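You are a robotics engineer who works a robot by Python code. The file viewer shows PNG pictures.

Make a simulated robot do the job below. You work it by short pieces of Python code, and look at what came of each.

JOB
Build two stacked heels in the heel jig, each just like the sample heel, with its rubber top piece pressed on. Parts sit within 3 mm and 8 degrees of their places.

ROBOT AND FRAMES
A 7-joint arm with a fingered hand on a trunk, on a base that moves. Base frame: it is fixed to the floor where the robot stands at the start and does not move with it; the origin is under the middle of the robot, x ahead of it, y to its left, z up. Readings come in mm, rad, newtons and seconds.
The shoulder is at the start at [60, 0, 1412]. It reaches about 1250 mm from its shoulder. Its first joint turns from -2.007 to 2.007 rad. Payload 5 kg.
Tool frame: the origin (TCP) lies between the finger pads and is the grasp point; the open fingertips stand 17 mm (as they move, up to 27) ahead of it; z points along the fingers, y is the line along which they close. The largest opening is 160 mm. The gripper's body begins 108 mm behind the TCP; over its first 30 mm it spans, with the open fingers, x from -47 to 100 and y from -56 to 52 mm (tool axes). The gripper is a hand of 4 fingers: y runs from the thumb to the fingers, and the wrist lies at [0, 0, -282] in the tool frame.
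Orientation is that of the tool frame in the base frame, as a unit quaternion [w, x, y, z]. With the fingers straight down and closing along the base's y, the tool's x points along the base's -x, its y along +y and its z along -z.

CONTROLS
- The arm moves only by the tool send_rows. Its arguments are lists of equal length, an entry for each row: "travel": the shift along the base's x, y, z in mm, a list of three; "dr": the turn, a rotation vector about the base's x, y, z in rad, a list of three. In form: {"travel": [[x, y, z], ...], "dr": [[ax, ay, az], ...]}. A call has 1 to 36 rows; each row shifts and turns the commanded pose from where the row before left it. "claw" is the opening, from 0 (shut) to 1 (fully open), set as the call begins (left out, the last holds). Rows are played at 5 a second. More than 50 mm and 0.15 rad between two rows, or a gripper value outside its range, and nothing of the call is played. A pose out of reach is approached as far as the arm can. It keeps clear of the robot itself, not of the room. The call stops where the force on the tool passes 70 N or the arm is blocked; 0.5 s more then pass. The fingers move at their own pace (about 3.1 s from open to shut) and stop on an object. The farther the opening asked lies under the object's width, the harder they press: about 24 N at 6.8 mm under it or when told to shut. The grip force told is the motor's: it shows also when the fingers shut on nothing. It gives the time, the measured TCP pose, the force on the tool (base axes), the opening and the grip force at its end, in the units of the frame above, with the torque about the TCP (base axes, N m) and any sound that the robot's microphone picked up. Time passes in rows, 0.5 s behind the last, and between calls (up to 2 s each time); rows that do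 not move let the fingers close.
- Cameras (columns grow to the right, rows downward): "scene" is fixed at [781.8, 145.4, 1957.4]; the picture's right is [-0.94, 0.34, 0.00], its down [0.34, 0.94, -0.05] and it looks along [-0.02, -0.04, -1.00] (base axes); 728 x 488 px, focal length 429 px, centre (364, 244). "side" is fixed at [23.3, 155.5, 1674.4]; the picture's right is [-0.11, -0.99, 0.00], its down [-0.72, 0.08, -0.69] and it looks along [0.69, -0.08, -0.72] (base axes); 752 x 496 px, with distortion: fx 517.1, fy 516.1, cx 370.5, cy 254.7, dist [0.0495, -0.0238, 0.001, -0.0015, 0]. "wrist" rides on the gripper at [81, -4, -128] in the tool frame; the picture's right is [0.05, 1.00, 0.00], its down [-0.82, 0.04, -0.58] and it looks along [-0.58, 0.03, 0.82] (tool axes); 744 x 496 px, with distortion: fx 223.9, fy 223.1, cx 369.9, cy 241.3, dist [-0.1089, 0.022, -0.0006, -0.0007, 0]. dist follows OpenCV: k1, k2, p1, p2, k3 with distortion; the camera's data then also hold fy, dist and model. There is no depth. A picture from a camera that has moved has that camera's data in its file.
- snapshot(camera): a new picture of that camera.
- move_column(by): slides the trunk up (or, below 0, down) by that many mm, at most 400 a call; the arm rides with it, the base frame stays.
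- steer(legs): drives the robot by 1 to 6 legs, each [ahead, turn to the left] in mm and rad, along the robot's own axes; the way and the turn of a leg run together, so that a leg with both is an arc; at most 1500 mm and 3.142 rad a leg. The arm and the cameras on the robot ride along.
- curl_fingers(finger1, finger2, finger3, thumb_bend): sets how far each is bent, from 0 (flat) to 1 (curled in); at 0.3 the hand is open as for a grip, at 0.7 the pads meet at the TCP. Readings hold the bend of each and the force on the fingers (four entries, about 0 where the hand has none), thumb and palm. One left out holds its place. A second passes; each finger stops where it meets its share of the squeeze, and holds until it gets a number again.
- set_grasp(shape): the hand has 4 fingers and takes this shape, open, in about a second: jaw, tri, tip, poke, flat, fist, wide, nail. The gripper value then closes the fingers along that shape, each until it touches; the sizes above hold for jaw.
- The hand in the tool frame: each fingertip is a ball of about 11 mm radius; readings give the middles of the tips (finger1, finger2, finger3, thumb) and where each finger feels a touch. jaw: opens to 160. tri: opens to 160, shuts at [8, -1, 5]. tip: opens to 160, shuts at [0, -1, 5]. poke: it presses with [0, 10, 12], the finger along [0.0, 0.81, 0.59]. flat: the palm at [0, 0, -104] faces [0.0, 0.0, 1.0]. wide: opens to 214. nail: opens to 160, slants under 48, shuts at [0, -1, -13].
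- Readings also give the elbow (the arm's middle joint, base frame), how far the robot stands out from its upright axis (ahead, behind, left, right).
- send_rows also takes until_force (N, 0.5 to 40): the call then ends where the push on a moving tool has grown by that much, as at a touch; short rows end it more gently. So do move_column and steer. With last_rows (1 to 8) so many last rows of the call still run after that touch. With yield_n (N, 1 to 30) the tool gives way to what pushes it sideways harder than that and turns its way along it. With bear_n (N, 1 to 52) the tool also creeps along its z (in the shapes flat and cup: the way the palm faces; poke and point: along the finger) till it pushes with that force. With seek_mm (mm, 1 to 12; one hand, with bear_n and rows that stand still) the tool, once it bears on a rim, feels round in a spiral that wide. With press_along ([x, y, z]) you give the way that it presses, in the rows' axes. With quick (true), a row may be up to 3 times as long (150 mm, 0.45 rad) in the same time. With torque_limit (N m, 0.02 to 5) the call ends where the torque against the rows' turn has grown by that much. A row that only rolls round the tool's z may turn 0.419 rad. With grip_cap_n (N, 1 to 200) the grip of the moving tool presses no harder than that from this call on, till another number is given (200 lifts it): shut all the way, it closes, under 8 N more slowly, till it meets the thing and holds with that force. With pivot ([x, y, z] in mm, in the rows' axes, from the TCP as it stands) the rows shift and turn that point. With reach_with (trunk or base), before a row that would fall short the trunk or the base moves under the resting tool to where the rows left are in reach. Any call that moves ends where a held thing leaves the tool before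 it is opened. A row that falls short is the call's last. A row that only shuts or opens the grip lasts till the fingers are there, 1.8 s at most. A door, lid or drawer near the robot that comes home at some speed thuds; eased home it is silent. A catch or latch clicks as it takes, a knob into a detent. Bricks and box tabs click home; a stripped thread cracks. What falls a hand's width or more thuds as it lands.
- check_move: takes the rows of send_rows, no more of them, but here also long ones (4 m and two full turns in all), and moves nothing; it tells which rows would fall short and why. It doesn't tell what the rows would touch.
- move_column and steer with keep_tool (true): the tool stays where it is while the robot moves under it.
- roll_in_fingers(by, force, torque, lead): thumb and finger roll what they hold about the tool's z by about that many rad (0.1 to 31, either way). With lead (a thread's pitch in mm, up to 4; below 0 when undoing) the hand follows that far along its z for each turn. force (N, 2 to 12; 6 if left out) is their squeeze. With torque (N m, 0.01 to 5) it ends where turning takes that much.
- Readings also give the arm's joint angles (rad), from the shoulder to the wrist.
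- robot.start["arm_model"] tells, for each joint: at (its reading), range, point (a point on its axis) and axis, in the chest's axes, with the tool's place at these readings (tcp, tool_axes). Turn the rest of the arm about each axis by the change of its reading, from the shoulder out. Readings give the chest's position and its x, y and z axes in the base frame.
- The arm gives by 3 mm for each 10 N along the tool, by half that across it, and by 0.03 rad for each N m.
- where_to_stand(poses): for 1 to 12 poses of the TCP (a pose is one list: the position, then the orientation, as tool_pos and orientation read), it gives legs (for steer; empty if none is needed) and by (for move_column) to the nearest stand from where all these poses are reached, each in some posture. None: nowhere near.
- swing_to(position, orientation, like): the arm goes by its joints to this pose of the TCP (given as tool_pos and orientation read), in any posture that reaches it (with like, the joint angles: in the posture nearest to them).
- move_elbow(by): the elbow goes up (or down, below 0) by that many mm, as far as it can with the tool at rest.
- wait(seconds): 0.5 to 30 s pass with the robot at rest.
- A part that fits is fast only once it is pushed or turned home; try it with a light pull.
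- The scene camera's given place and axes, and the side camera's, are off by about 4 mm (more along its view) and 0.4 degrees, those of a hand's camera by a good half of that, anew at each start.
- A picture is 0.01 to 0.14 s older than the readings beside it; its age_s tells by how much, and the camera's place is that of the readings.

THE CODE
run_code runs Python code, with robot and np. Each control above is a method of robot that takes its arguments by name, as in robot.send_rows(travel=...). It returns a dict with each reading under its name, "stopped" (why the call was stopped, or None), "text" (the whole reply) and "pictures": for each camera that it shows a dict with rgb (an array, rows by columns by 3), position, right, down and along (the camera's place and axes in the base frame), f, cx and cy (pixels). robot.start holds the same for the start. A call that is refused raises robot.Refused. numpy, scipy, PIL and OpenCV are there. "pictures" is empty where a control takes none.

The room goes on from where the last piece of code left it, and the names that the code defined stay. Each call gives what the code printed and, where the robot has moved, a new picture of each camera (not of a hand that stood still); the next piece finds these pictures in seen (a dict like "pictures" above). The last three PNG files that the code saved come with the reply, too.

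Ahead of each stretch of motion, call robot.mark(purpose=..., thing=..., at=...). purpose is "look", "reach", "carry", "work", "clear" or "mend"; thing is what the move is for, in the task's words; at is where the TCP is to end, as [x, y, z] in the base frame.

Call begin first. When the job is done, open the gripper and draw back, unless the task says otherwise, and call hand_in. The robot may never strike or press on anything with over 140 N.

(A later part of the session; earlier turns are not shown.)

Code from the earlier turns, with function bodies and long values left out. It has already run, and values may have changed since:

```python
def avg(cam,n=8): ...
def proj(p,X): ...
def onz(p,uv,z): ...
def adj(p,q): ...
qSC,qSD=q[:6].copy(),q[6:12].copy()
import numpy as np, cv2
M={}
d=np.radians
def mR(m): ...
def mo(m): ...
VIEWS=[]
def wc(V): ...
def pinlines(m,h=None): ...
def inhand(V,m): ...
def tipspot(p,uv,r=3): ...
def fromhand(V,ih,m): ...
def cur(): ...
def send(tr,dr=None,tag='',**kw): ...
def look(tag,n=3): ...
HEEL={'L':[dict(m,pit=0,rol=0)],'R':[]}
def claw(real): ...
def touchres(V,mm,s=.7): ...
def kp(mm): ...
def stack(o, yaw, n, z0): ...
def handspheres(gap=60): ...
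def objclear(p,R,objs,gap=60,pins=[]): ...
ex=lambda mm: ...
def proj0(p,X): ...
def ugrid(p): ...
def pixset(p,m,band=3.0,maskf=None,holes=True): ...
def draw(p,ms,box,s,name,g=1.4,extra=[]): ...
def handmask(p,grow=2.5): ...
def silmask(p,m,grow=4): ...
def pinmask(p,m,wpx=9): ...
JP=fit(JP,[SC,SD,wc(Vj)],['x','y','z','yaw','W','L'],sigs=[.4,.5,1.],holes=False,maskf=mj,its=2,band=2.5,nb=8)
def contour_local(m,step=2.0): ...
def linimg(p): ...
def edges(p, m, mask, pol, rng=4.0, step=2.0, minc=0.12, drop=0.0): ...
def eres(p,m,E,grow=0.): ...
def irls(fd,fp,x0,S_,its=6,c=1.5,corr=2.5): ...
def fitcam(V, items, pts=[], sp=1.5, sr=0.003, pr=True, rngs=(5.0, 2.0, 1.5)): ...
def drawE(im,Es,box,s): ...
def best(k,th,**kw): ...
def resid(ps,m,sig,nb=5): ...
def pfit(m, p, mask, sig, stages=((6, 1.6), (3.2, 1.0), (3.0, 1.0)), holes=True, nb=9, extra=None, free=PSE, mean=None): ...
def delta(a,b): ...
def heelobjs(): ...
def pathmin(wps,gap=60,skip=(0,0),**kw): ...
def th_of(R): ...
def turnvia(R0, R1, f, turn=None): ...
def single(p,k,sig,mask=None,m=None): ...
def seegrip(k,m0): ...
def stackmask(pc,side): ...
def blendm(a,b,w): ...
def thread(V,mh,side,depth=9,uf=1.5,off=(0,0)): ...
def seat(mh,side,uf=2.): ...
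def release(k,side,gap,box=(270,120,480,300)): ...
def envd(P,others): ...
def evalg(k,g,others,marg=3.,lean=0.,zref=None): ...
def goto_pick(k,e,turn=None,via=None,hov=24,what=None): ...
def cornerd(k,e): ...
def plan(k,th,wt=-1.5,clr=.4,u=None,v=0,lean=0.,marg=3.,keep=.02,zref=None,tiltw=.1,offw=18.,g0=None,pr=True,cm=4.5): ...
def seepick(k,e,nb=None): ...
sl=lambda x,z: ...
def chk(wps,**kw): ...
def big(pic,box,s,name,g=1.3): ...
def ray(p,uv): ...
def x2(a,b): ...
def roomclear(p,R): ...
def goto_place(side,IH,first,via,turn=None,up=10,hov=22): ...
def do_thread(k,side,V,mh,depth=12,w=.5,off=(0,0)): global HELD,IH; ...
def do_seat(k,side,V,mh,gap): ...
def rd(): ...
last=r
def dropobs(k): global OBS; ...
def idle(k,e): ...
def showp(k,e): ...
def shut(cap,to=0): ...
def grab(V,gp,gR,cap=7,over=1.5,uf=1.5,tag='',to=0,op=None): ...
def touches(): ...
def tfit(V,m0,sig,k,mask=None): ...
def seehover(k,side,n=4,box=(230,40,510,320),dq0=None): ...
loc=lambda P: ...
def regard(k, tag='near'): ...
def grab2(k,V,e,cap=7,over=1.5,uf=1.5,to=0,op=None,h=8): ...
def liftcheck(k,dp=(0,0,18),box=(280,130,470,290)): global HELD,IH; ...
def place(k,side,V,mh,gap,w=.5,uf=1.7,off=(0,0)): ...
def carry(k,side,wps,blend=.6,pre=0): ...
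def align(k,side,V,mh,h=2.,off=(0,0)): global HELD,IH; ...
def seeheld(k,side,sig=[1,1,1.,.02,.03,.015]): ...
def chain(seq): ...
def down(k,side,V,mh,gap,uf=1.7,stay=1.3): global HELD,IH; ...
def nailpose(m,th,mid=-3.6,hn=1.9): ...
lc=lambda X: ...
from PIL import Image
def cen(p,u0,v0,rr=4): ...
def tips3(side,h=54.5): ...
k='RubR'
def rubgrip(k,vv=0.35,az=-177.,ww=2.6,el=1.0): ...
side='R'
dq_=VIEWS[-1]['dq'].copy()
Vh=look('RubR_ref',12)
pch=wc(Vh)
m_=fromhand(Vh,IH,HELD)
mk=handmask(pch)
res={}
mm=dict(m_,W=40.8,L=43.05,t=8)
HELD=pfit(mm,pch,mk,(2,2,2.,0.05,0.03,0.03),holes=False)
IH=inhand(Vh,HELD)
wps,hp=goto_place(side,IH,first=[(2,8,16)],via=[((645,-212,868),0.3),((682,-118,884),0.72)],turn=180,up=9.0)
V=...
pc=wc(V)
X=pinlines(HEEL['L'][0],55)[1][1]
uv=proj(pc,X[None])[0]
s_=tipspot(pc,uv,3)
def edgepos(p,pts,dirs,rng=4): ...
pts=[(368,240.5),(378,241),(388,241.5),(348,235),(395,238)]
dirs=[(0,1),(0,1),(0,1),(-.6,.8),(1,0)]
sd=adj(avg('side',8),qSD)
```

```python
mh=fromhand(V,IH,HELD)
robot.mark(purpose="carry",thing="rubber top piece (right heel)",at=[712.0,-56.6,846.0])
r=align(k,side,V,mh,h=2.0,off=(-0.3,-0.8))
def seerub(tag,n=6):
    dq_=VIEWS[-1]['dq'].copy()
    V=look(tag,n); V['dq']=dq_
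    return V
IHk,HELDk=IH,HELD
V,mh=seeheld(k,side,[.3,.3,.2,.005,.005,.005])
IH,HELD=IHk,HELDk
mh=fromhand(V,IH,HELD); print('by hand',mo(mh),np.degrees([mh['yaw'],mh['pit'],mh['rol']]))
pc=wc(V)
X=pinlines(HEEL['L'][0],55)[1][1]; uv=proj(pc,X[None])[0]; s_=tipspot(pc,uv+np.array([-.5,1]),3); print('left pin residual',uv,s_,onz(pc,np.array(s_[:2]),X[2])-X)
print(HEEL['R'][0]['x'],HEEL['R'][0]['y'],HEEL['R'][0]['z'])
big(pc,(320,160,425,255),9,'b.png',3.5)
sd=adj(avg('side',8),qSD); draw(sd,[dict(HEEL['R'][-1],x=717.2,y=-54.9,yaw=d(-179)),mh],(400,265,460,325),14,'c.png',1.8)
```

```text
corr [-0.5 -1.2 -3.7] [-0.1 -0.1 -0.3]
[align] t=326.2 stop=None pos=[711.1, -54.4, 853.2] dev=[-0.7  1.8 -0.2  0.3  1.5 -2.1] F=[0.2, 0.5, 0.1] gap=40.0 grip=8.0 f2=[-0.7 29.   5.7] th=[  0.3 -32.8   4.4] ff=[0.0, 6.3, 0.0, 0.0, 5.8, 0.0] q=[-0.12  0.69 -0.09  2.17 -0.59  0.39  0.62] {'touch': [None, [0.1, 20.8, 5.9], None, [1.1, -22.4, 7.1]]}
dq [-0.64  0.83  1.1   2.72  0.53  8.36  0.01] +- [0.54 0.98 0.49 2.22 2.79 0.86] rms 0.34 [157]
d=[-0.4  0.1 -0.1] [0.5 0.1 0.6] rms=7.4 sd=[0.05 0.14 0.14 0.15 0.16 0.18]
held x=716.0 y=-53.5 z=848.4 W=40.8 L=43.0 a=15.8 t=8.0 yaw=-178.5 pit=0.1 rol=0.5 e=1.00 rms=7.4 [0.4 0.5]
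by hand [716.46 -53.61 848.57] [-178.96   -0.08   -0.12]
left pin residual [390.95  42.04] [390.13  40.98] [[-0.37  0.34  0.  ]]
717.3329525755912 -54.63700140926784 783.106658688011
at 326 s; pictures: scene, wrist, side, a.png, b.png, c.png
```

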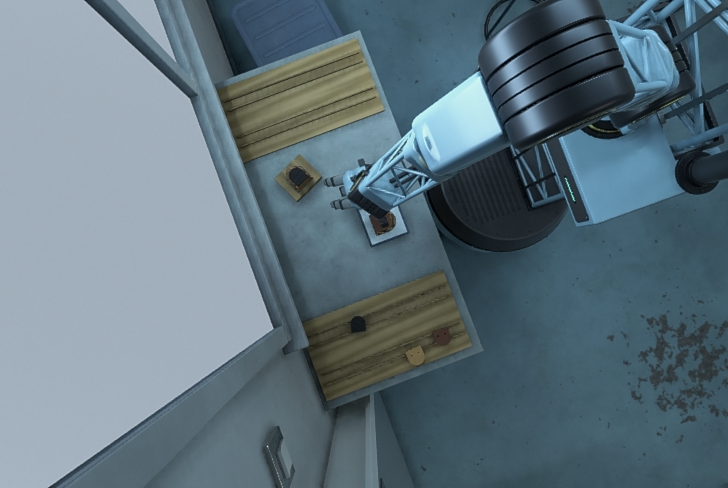

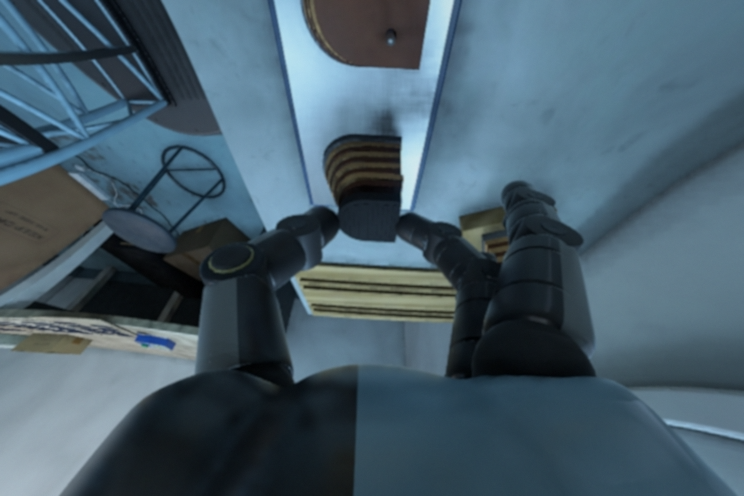

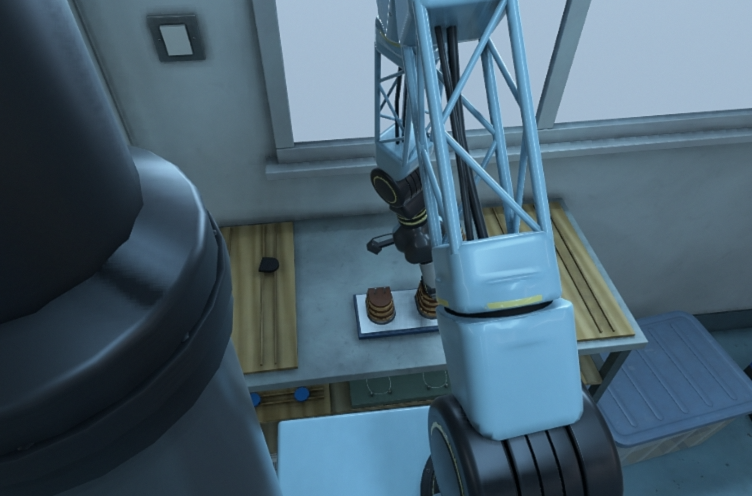

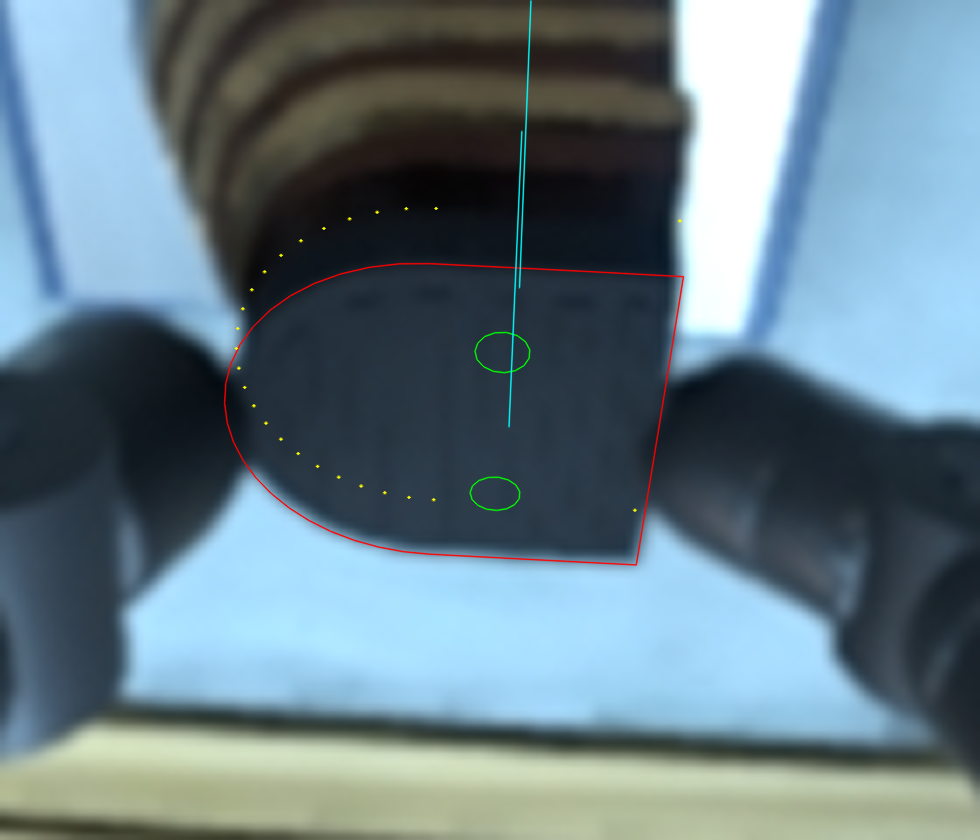

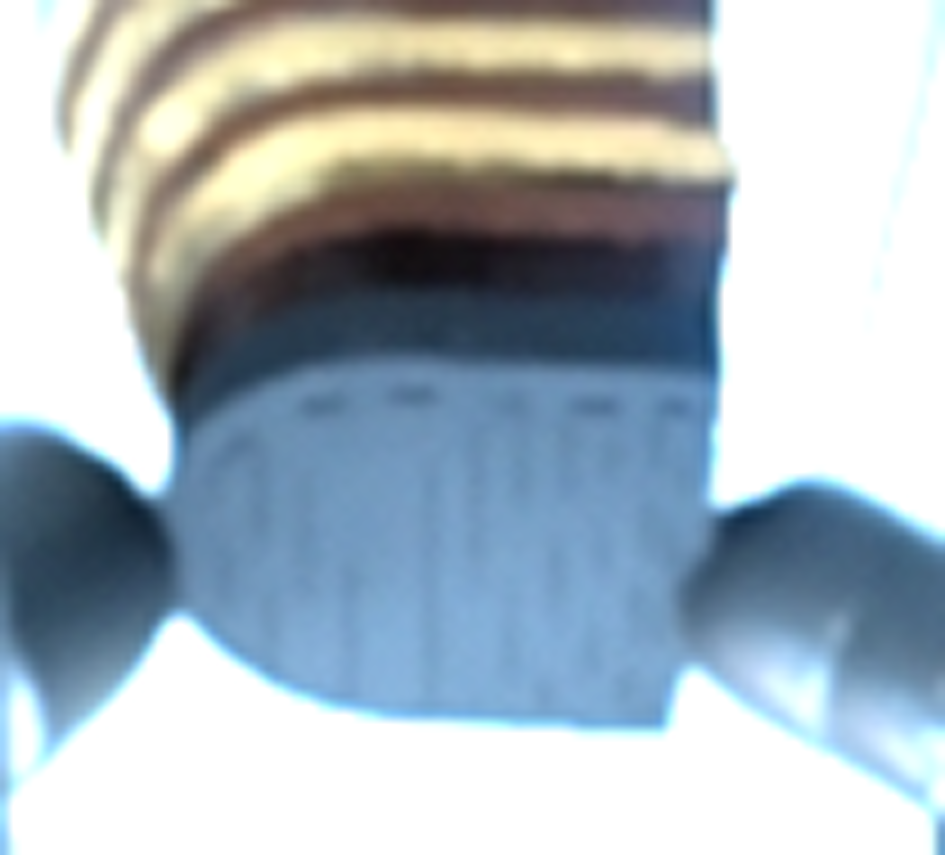

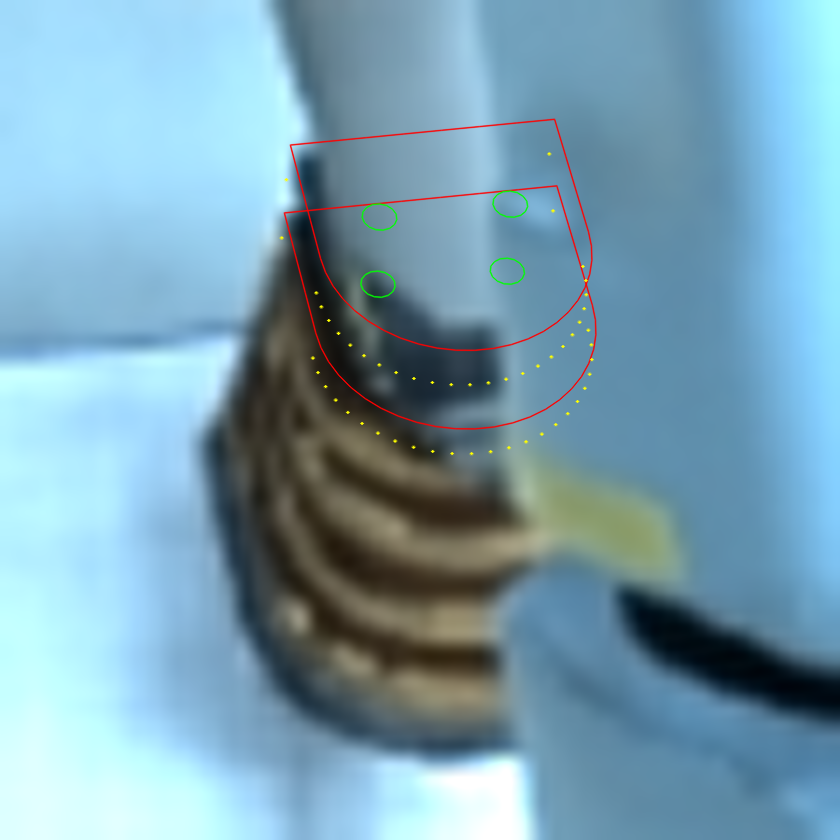

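```python
ZTOP0=mh['z']; PZ0=cur()[0].copy(); TP0=np.array(last['tool_pos'])
robot.mark(purpose="work",thing="rubber top piece onto the right heel's pins",at=[711.6,-55.0,845.0])
tr=[(0.5,-0.5,-0.5),(0,0,-0.8),(0,0,-1),(0,0,-1),(0,0,-1.2),(0,0,-1.3),(0,0,-1.3),(0,0,-1.3)]
r=send(tr,tag='onto pins',until_force=2.0)
print(last['text'])
IHk,HELDk=IH,HELD
V,mh2=seeheld(k,side,[.5,.5,.5,.01,.02,.04])
IH,HELD=IHk,HELDk
mh=fromhand(V,IH,HELD); print('by hand',mo(mh),np.degrees([mh['yaw'],mh['pit'],mh['rol']]))
pc=wc(V); big(pc,(320,160,425,255),9,'b.png',3.5)
```

```text
[onto pins] t=328.3 stop=stopped in row 8: the force on the tool changed by as much a pos=[711.1, -54.9, 848.6] dev=[-1.   1.  -0.  -0.3  0.8 -1.3] F=[0.2, -0.1, 1.5] gap=40.0 grip=8.2 f2=[-0.7 29.   5.7] th=[  0.3 -32.8   4.4] ff=[0.1, 7.1, 0.0, 0.0, 6.8, 0.1] q=[-0.12  0.7  -0.09  2.17 -0.6   0.39  0.62] {'touch': [None, [-0.1, 21.3, 6.3], None, [0.3, -23.3, 6.8]]}
t: 328.3
tool_pos: [711.1, -54.9, 848.6]
orientation: [0.086, 0.705, 0.696, -0.11]
force: [0.2, -0.1, 1.5]
torque: [0.05, 0.04, 0.03]
finger_gap: 40.0
grip_force: 8.2
shape: tip
bend: [0.24, 0.61, 0.27, 0.6]
finger forces: [0.1, 7.1, 0.0, 0.0, 6.8, 0.1]
fingertips: [[30.3, 97.1, 4.0], [-0.7, 29.0, 5.7], [-29.6, 95.1, 5.3], [0.3, -32.8, 4.4]]
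touch: [-, [-0.1, 21.3, 6.3], -, [0.3, -23.3, 6.8]]
joint angles: [-0.124, 0.702, -0.094, 2.168, -0.595, 0.386, 0.625]
elbow: [555.9, 39.7, 1549.1]
joints allow a turn about the tool's z of: [4.014, -4.189]
trunk travel left (down, up): [-551.0, 439.0]
robot x, y, heading: [144.5, -2.4, -0.002]
stands out: [681.0, 310.0, 350.0, 350.0]
chest position: [142.8, 0.1, 1196.3]
chest axes: [[1.0, -0.0021, 0.0], [0.0021, 1.0, -0.0001], [0.0, 0.0001, 1.0]]
stopped in row 8: the force on the tool changed by as much as was asked; the commanded pose now lies on the row's line, as far along as the tool got
dq [ 0.59  0.01 -0.01  1.48 -0.42  2.18  0.09] +- [0.53 1.5  0.46 2.31 2.81 0.75] rms 0.30 [156]
d=[-0.4  1.1  0. ] [-0.1 -0.4  2.9] rms=6.8 sd=[0.06 0.25 0.27 0.18 0.24 0.31]
held x=717.1 y=-53.6 z=842.6 W=40.8 L=43.0 a=15.8 t=8.0 yaw=-179.4 pit=-0.4 rol=2.8 e=1.00 rms=6.8 [0.4 0.5]
by hand [717.52 -54.69 842.55] [-179.32   -0.06   -0.07]
at 328 s; pictures: scene, wrist, side, a.png, b.png
```

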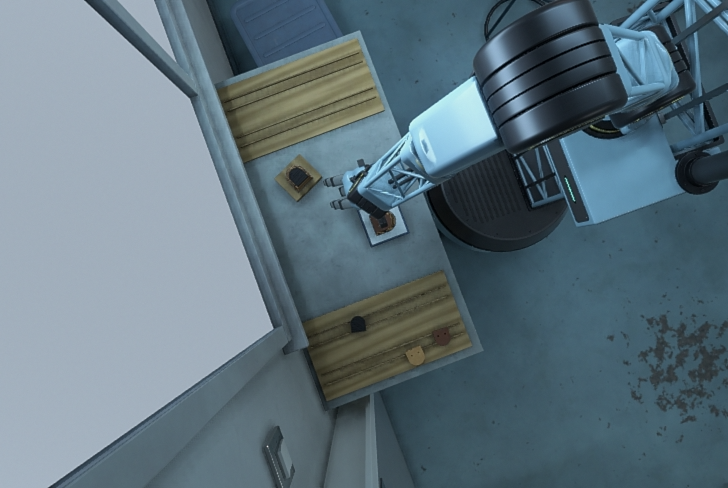

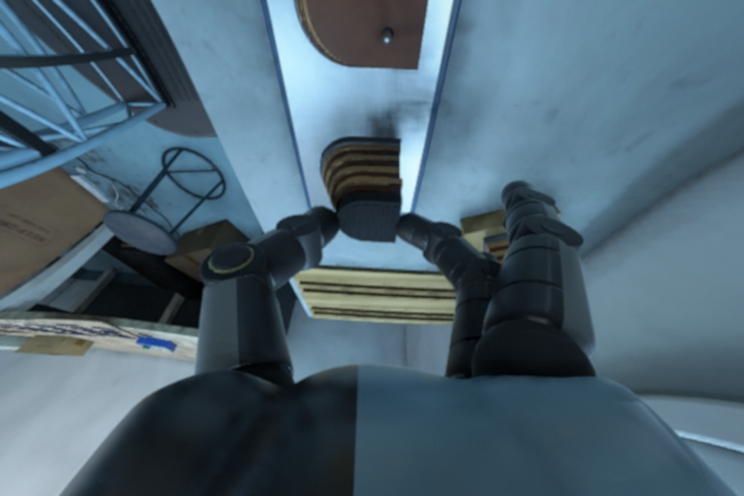

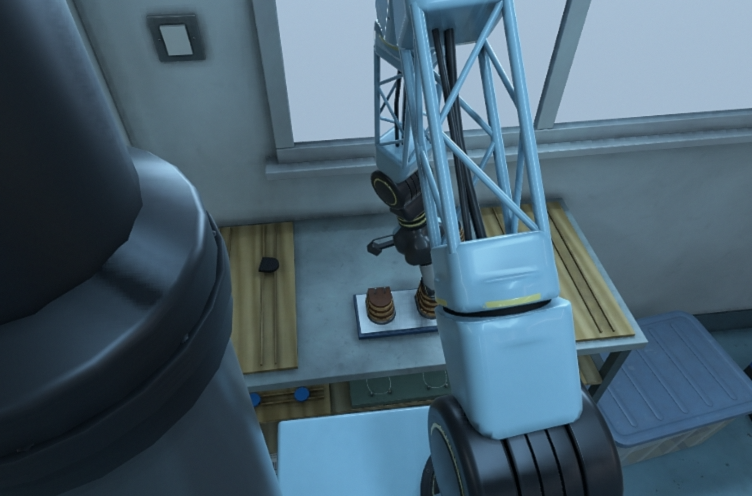

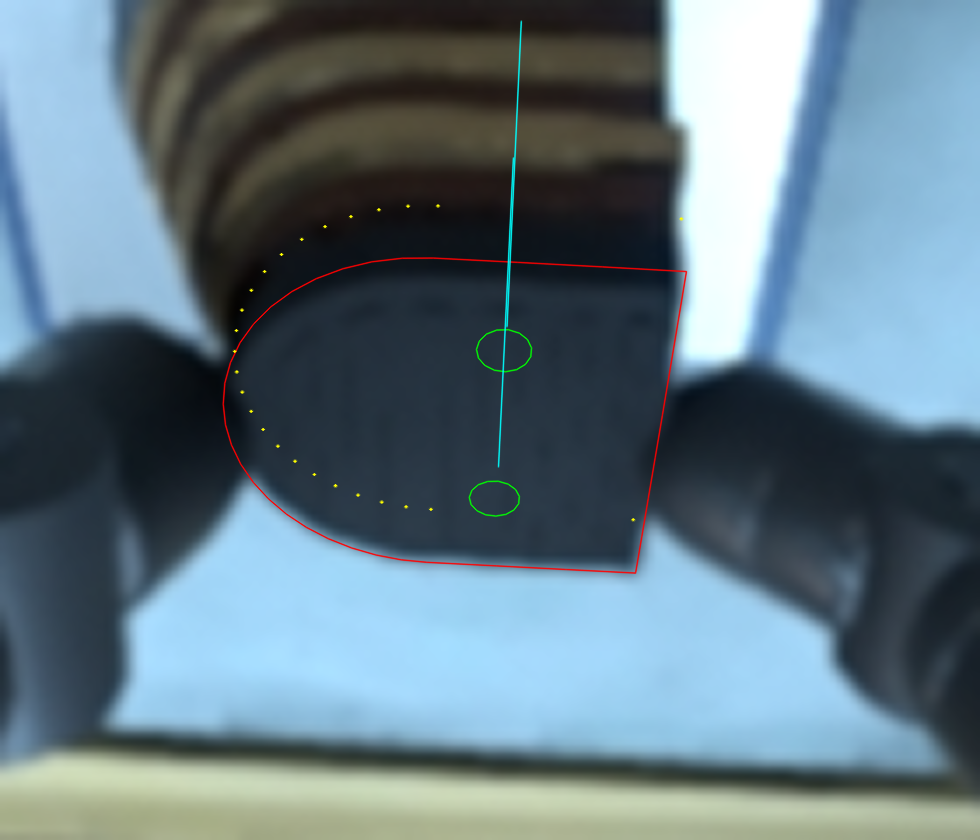

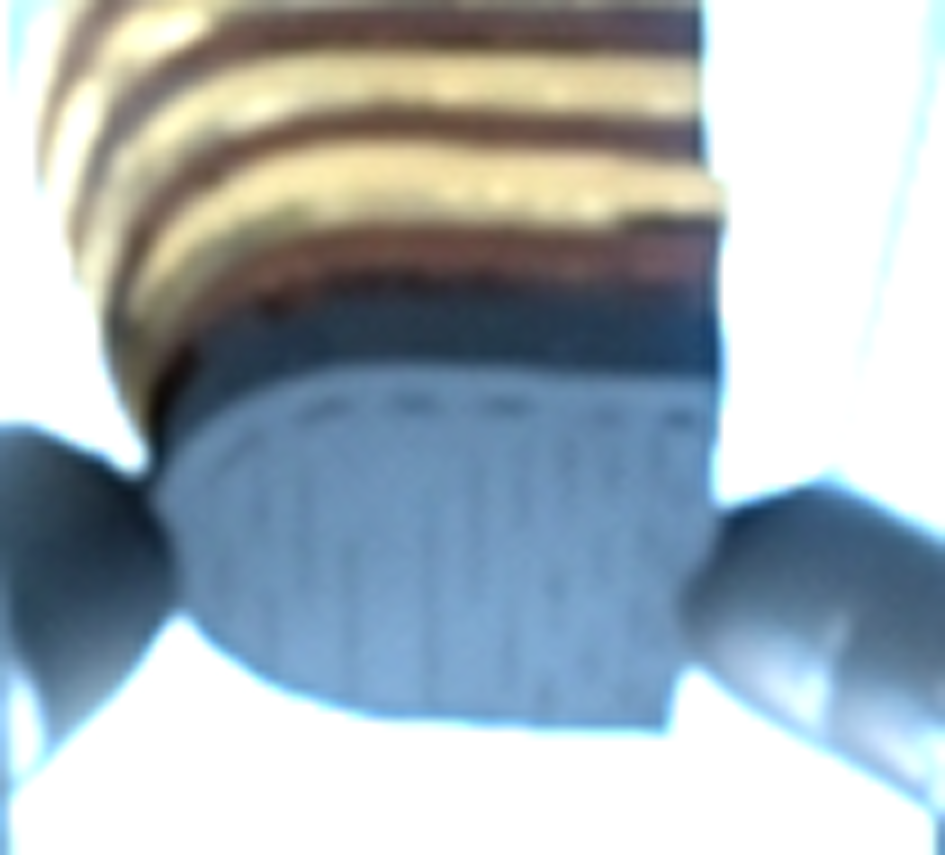

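```python
robot.mark(purpose="work",thing="press the rubber top piece home on the right heel",at=[711.1,-54.9,846.0])
tr=[(0,0,0)]*3+[(0,0.0,-0.8)]*10
r=send(tr,tag='press',until_force=15.0,claw=0,grip_cap_n=18)
print(last['text'])
IHk,HELDk=IH,HELD
V,mh2=seeheld(k,side,[.5,.5,.5,.01,.02,.04])
IH,HELD=IHk,HELDk
mh=fromhand(V,IH,HELD); print('by hand',mo(mh),np.degrees([mh['yaw'],mh['pit'],mh['rol']]))
pc=wc(V); big(pc,(320,160,425,255),9,'b.png',3.5)
```

```text
[press] t=331.0 stop=stopped in row 11: the force on the tool changed by as much  pos=[712.3, -56.0, 849.5] dev=[ 0.3 -0.4  1.2 -3.5  9.6  4.6] F=[1.7, -1.1, 6.6] gap=36.9 grip=17.9 f2=[ 0.2 26.8  6.3] th=[ -0.5 -28.8   3.6] ff=[0.1, 14.9, 0.1, 0.1, 14.8, 0.1] q=[-0.12  0.7  -0.09  2.16 -0.59  0.4   0.61] {'touch': [None, [0.1, 19.1, 6.7], None, [2.8, -24.1, 10.1]], 'heard': 'snap'}
t: 331.0
tool_pos: [712.3, -56.0, 849.5]
orientation: [0.084, 0.702, 0.698, -0.114]
force: [1.7, -1.1, 6.6]
torque: [0.0, 0.28, 0.05]
finger_gap: 36.9
grip_force: 17.9
shape: tip
bend: [0.27, 0.62, 0.27, 0.6]
finger forces: [0.1, 14.9, 0.1, 0.1, 14.8, 0.1]
fingertips: [[30.3, 95.9, 4.0], [0.2, 26.8, 6.3], [-30.4, 94.4, 4.2], [-0.5, -28.8, 3.6]]
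touch: [-, [0.1, 19.1, 6.7], -, [2.8, -24.1, 10.1]]
joint angles: [-0.12, 0.7, -0.089, 2.162, -0.59, 0.403, 0.613]
elbow: [556.6, 35.8, 1550.0]
joints allow a turn about the tool's z of: [4.014, -4.189]
trunk travel left (down, up): [-551.0, 439.0]
robot x, y, heading: [144.5, -2.4, -0.002]
stands out: [678.0, 310.0, 350.0, 350.0]
chest position: [142.8, -0.0, 1196.2]
chest axes: [[1.0, -0.0021, 0.0], [0.0021, 1.0, -0.0001], [0.0, 0.0001, 1.0]]
heard: snap
stopped in row 11: the force on the tool changed by as much as was asked; the commanded pose now lies on the row's line, as far along as the tool got
dq [-0.21 -0.31  0.89  0.45  0.33  4.38 -0.  ] +- [0.53 0.79 0.47 2.16 2.8  0.87] rms 0.29 [158]
d=[-1.2  0.9 -1.1] [-0.6  3.3 -0.3] rms=6.5 sd=[0.08 0.29 0.31 0.24 0.3  0.25]
held x=715.9 y=-54.4 z=843.1 W=40.8 L=43.0 a=15.8 t=8.0 yaw=-179.6 pit=2.9 rol=-0.2 e=1.00 rms=6.5 [0.4 0.5]
by hand [717.14 -55.35 844.18] [-179.09   -0.34    0.07]
at 331 s; pictures: scene, wrist, side, a.png, b.png
```

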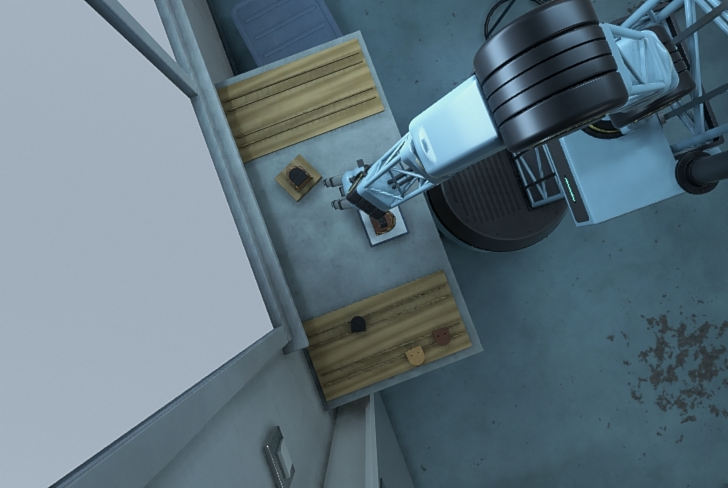

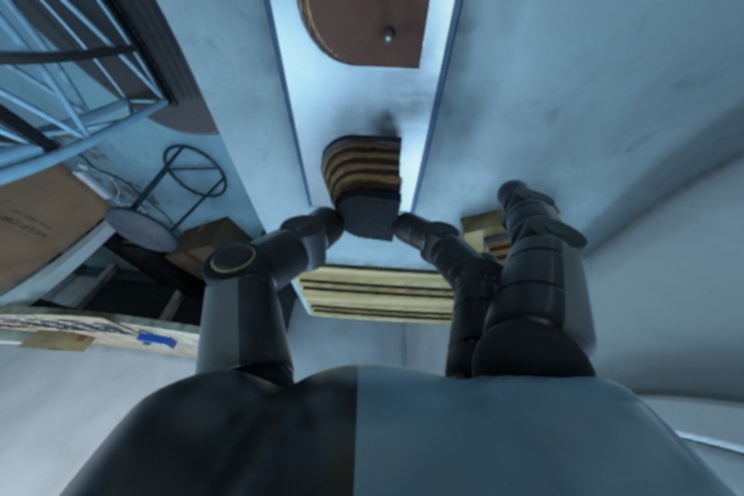

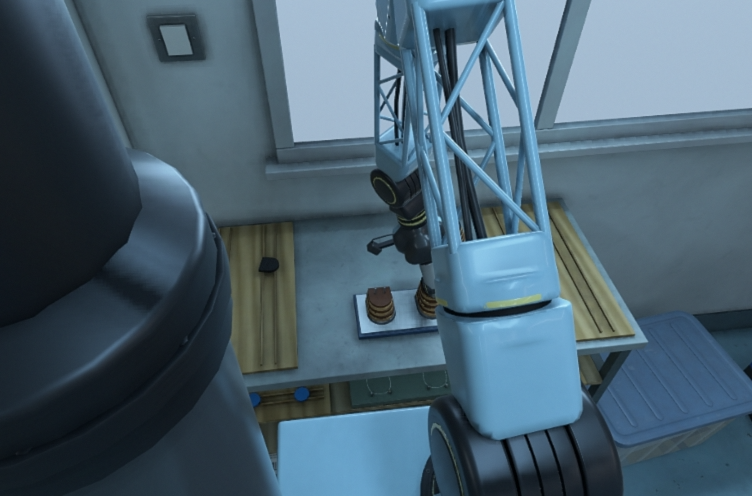

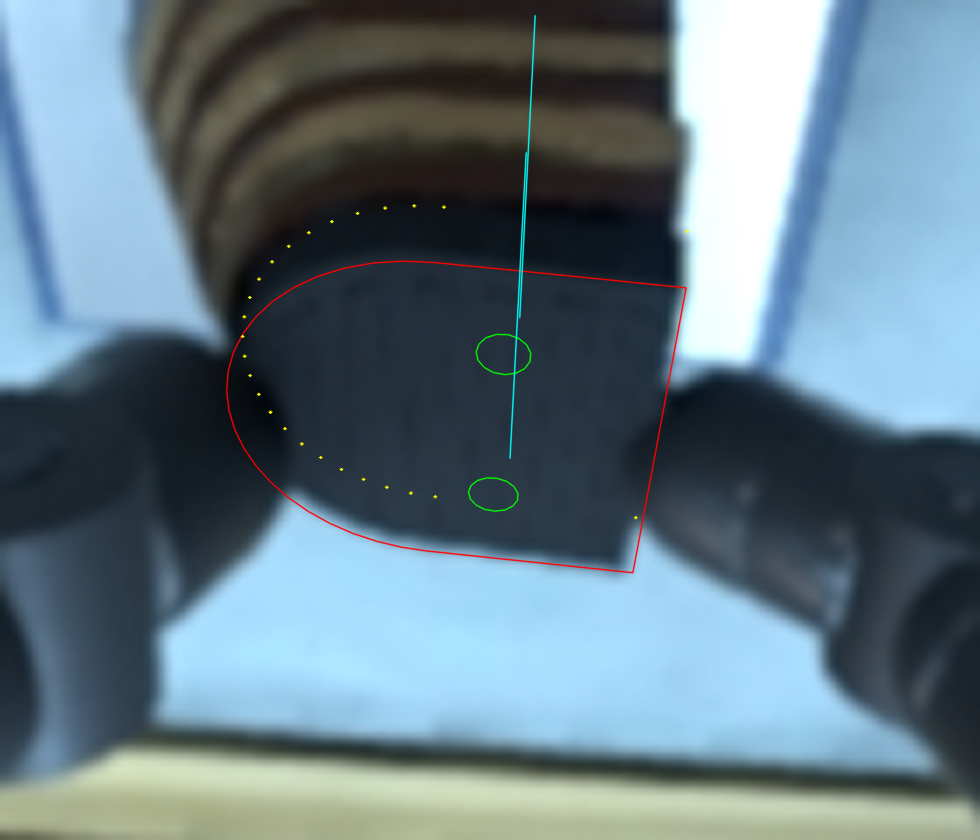

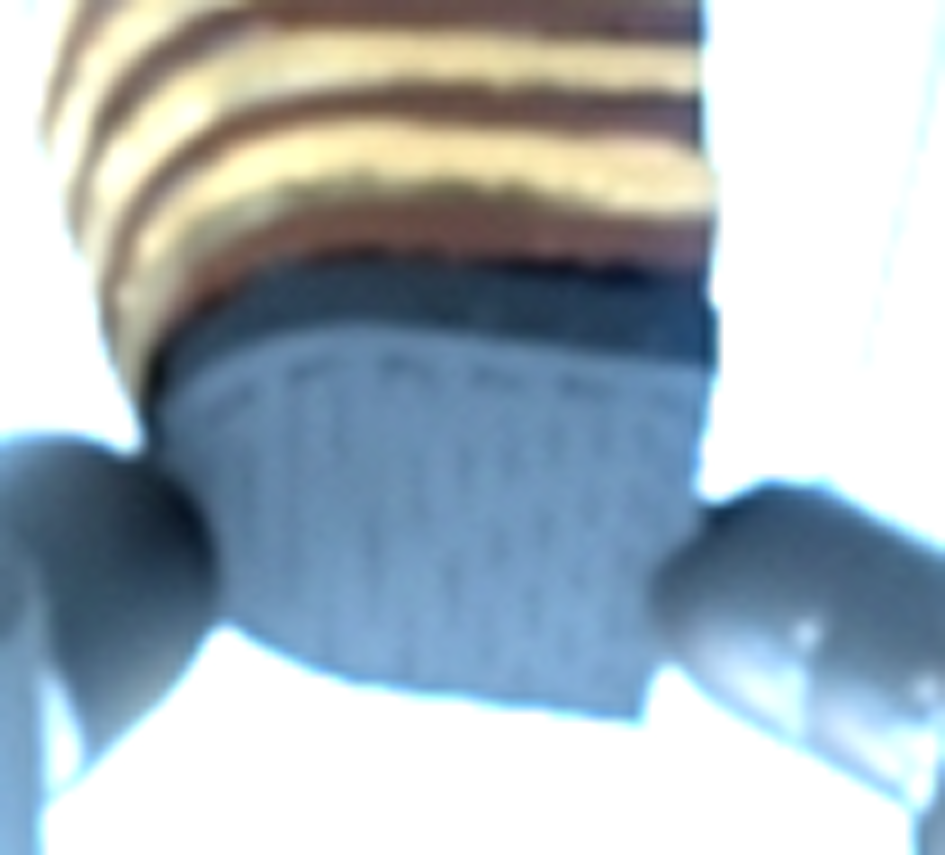

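```python
from scipy.ndimage import map_coordinates
from PIL import ImageDraw
def nominal(side,i):
    b=HEEL[side][0]
    if i<=8:
        W_,L_=57.95-2.2*(i-1),45.31+2.68*(8-i); return dict(b,W=W_,L=L_,a=15.8,t=6.,e=1,z=b['z']+0.8+6*i,pit=0,rol=0)
    return dict(b,W=40.6,L=42.8,a=15.8,t=8.,e=1,z=b['z']+0.8+48+8,pit=0,rol=0)
def overlay(Vv,side,box,s,name,g=2.6,layers=(5,6,7,8,9),us=(-15.8,-8,0,7),sg=-1):
    p=wc(Vv) if 'dq' in Vv else Vv
    a=np.clip(np.array(p['flt'] if 'flt' in p else p['rgb'],float)[box[1]:box[3],box[0]:box[2]]*g,0,255).astype(np.uint8)
    im=Image.fromarray(a).resize((a.shape[1]*s,a.shape[0]*s),Image.BICUBIC); D=ImageDraw.Draw(im)
    for i in layers:
        m=nominal(side,i)
        for u in us:
            for w,col in ((0,(255,0,0)),(-m['t'],(0,255,0))):
                X=mo(m)+mR(m)@np.array([u,sg*m['W']/2,w]); uv=(proj(p,X[None])[0]-np.array(box[:2])+0.5)*s
                D.line([uv[0]-9,uv[1],uv[0]+9,uv[1]],fill=col)
    im.save(name)
overlay(VIEWS[-1],'R',(330,140,415,250),10,'a.png')
overlay(VIEWS[-2],'R',(330,140,415,250),10,'b.png')
print([v.get('tag') for v in VIEWS[-4:]])
```

```text
['RubR_hover', 'RubR_al', 'RubR_al', 'RubR_al']
at 331 s; pictures: a.png, b.png
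```

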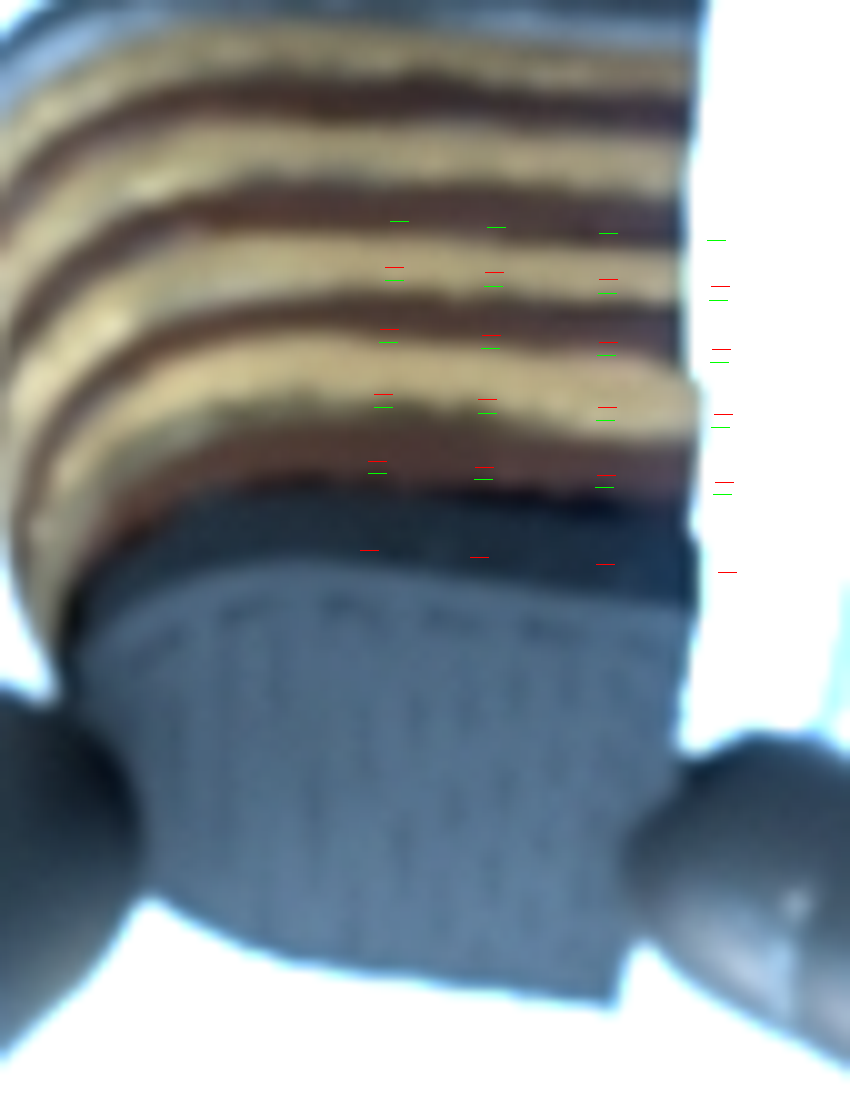

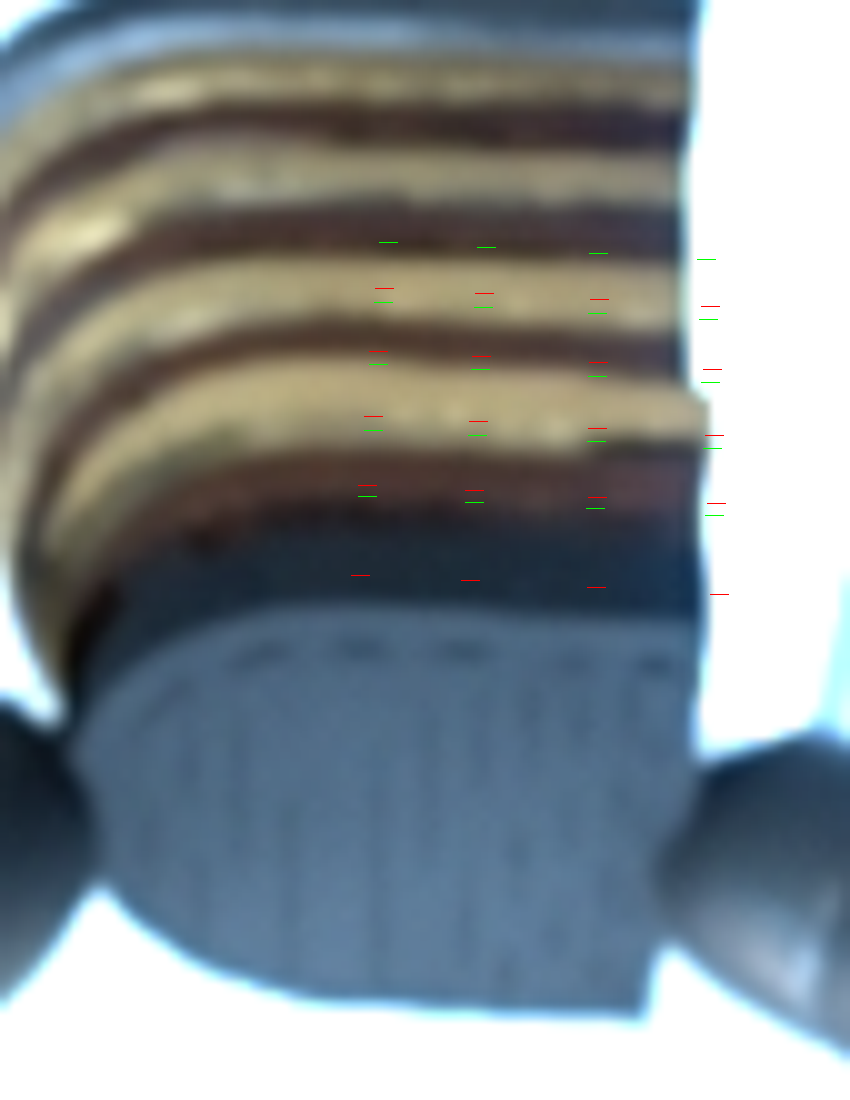

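```python
robot.mark(purpose="work",thing="rubber top piece on the right heel: ease the grip for the check pull",at=[712.0,-55.6,848.5])
r=send([(0,0,0.8),(0,0,0),(0,0,0),(0,0,0)],tag='ease',claw=claw(52),grip_cap_n=7)
print(last['text'])
def seejig(tag,n=6):
    dq_=VIEWS[-1]['dq'].copy()
    V=look(tag,n); V['dq']=dq_
    pc=wc(V)
    mk=handmask(pc).astype(bool)|stackmask(pc,'L').astype(bool)|stackmask(pc,'R').astype(bool)
    for s_ in 'LR': mk|=silmask(pc,nominal(s_,9),6).astype(bool)
    return V,mk
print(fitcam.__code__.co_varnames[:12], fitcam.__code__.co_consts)
IHk,HELDk=IH,HELD
V,mh2=seeheld(k,side,[1,1,1,.02,.03,.03])
IH,HELD=IHk,HELDk
overlay(V,'R',(315,125,425,250),8,'b.png',g=2.2,layers=(1,2,3,4,5,6,7,8,9),us=(-15.8,0,10))
```

```text
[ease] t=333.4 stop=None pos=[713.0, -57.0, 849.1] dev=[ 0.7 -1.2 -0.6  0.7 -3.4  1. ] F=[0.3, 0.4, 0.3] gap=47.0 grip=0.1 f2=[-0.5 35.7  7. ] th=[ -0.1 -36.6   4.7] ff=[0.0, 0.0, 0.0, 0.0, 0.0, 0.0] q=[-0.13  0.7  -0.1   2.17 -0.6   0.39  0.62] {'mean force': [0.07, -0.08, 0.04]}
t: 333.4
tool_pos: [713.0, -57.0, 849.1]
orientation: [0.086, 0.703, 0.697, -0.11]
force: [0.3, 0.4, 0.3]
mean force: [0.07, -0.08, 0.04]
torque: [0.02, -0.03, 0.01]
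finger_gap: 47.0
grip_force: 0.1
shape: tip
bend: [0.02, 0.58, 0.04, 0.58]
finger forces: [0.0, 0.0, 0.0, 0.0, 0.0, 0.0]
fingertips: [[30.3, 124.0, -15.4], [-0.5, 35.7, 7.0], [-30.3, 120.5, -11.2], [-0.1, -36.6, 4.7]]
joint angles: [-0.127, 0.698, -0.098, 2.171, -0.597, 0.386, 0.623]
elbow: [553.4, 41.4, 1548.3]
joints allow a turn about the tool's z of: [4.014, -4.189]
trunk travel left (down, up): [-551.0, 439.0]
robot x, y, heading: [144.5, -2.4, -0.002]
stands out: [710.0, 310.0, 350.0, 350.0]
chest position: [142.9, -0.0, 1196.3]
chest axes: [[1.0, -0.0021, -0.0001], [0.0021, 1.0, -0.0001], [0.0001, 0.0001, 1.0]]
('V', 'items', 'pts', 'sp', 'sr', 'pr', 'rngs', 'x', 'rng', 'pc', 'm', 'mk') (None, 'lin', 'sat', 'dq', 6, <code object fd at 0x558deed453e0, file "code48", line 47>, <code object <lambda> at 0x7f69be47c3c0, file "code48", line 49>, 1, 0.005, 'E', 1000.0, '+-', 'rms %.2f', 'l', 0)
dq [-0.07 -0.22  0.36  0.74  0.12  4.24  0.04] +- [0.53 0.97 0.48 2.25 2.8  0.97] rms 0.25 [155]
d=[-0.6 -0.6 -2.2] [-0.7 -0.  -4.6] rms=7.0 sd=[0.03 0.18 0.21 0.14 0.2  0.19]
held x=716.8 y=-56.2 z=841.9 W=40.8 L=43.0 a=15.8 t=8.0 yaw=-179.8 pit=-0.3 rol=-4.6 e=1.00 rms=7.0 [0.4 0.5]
at 333 s; pictures: scene, wrist, side, a.png, b.png
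```

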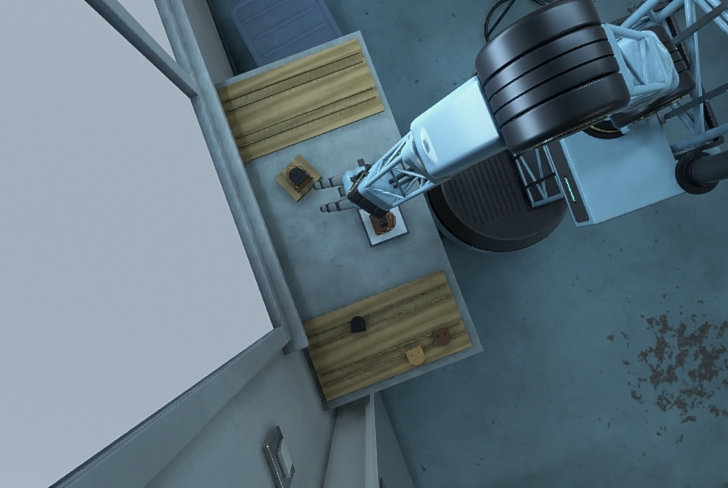

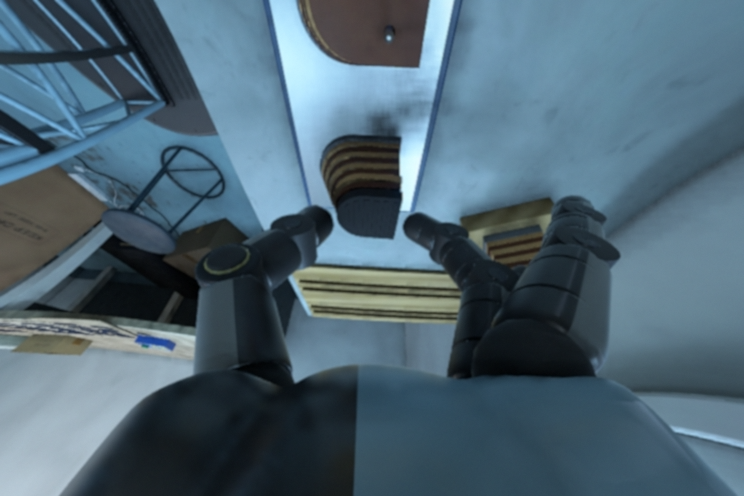

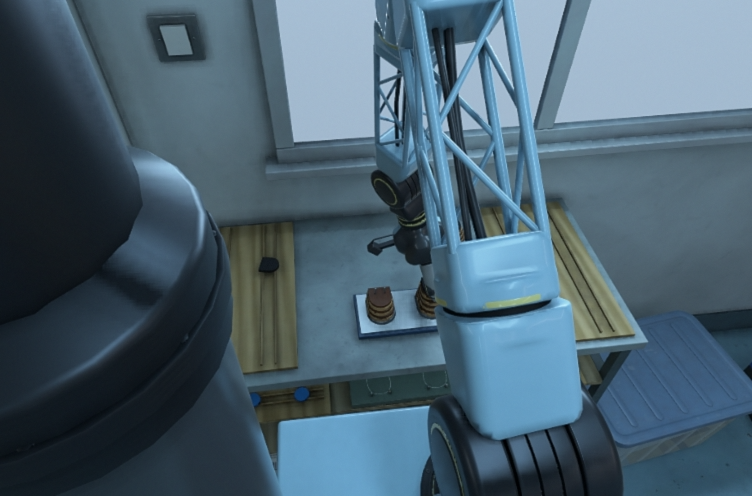

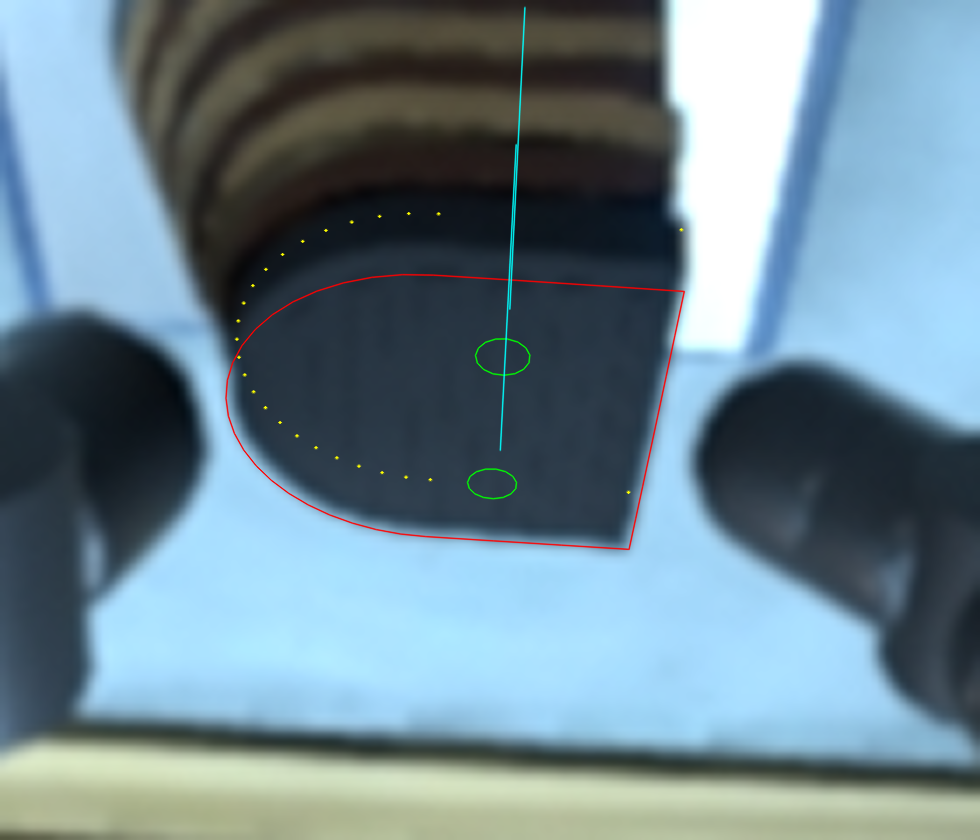

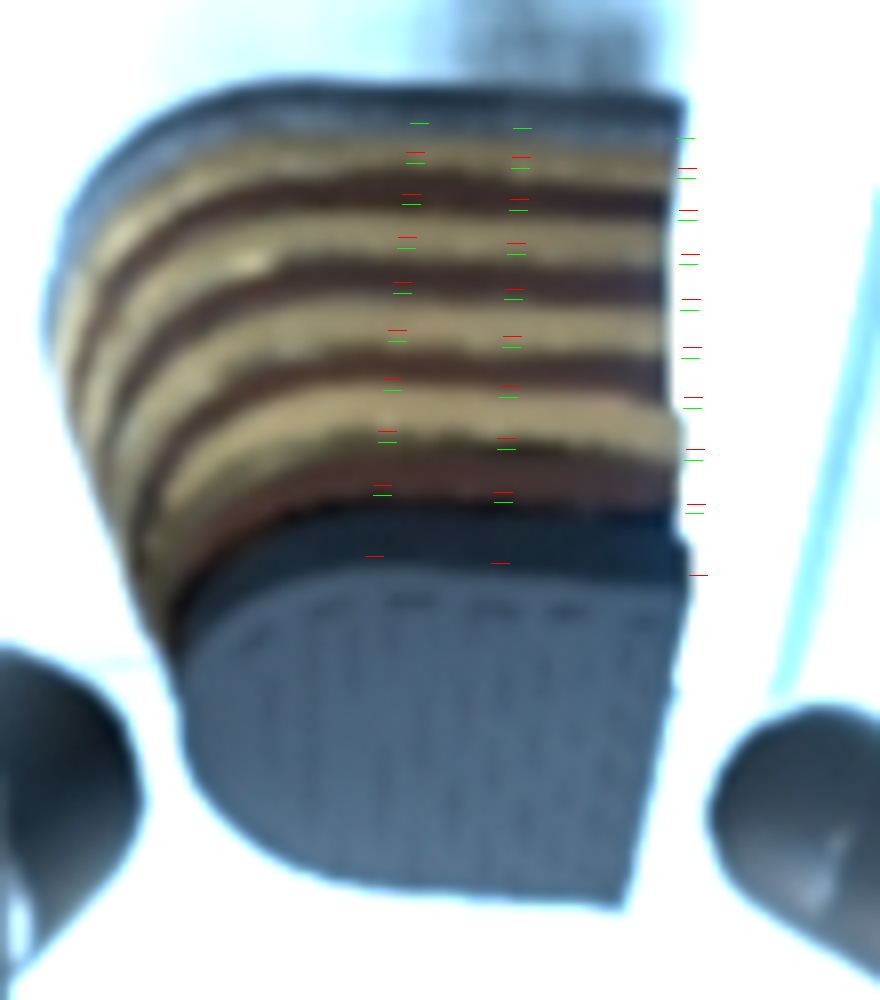

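```python
print(HEEL['R'][0]); print(JP)
print([(i,v.get('tag')) for i,v in enumerate(VIEWS[:22])])
p_=wc(VIEWS[1]); 
X=np.array([[705,0,779.]]); u,v=proj(p_,X)[0].astype(int); big(p_,(max(0,u-110),max(0,v-80),min(744,u+110),min(496,v+80)),5,'a.png',1.0)
for i,W_ in enumerate(VIEWS[:22]):
    if 'Base' in str(W_.get('tag')) and 'hover' in str(W_.get('tag')).lower():
        big(wc(W_),(200,60,540,300),4,'b.png',1.0); print(i)
```

```text
{'x': np.float64(717.3329525755912), 'y': np.float64(-54.63700140926784), 'z': np.float64(783.106658688011), 'yaw': np.float64(-3.1261955494812144), 'pit': 0, 'rol': 0, 'W': 60.1, 'L': 66.7, 'a': 15.8, 't': 9, 'rms': 1.7921553417793068, 'sigs': [1.0], 'rh': 2.6}
{'x': np.float64(719.1557394816581), 'y': np.float64(0.3744815061725111), 'z': np.float64(778.4066586880109), 'yaw': np.float64(-3.126695876111861), 'pit': 0, 'rol': 0, 'W': np.float64(206.59120365968286), 'L': np.float64(103.27881739372671), 'a': 33, 'b': 0.01, 't': 0.01, 'rms': 4.228169109500433, 'sigs': [0.4, 0.5, 1.0]}
[(0, 'start2'), (1, 'overjig'), (2, 'BaseL'), (3, 'start'), (4, 'BaseL_grip'), (5, 'BaseL_hover'), (6, 'BaseL_h2'), (7, 'BaseL_h3'), (8, 'BaseL_h4'), (9, 'BaseL_rel'), (10, 'BaseR'), (11, 'BaseR_grip'), (12, 'drop'), (13, 'BaseR2'), (14, 'BaseR2_grip'), (15, 'BaseR_hover'), (16, 'BaseR_h2'), (17, 'BaseR_rel'), (18, 'T8'), (19, 'T8_grip'), (20, 'T8_grip'), (21, 'T8_hover')]
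5
15
at 333 s; pictures: a.png, b.png
```

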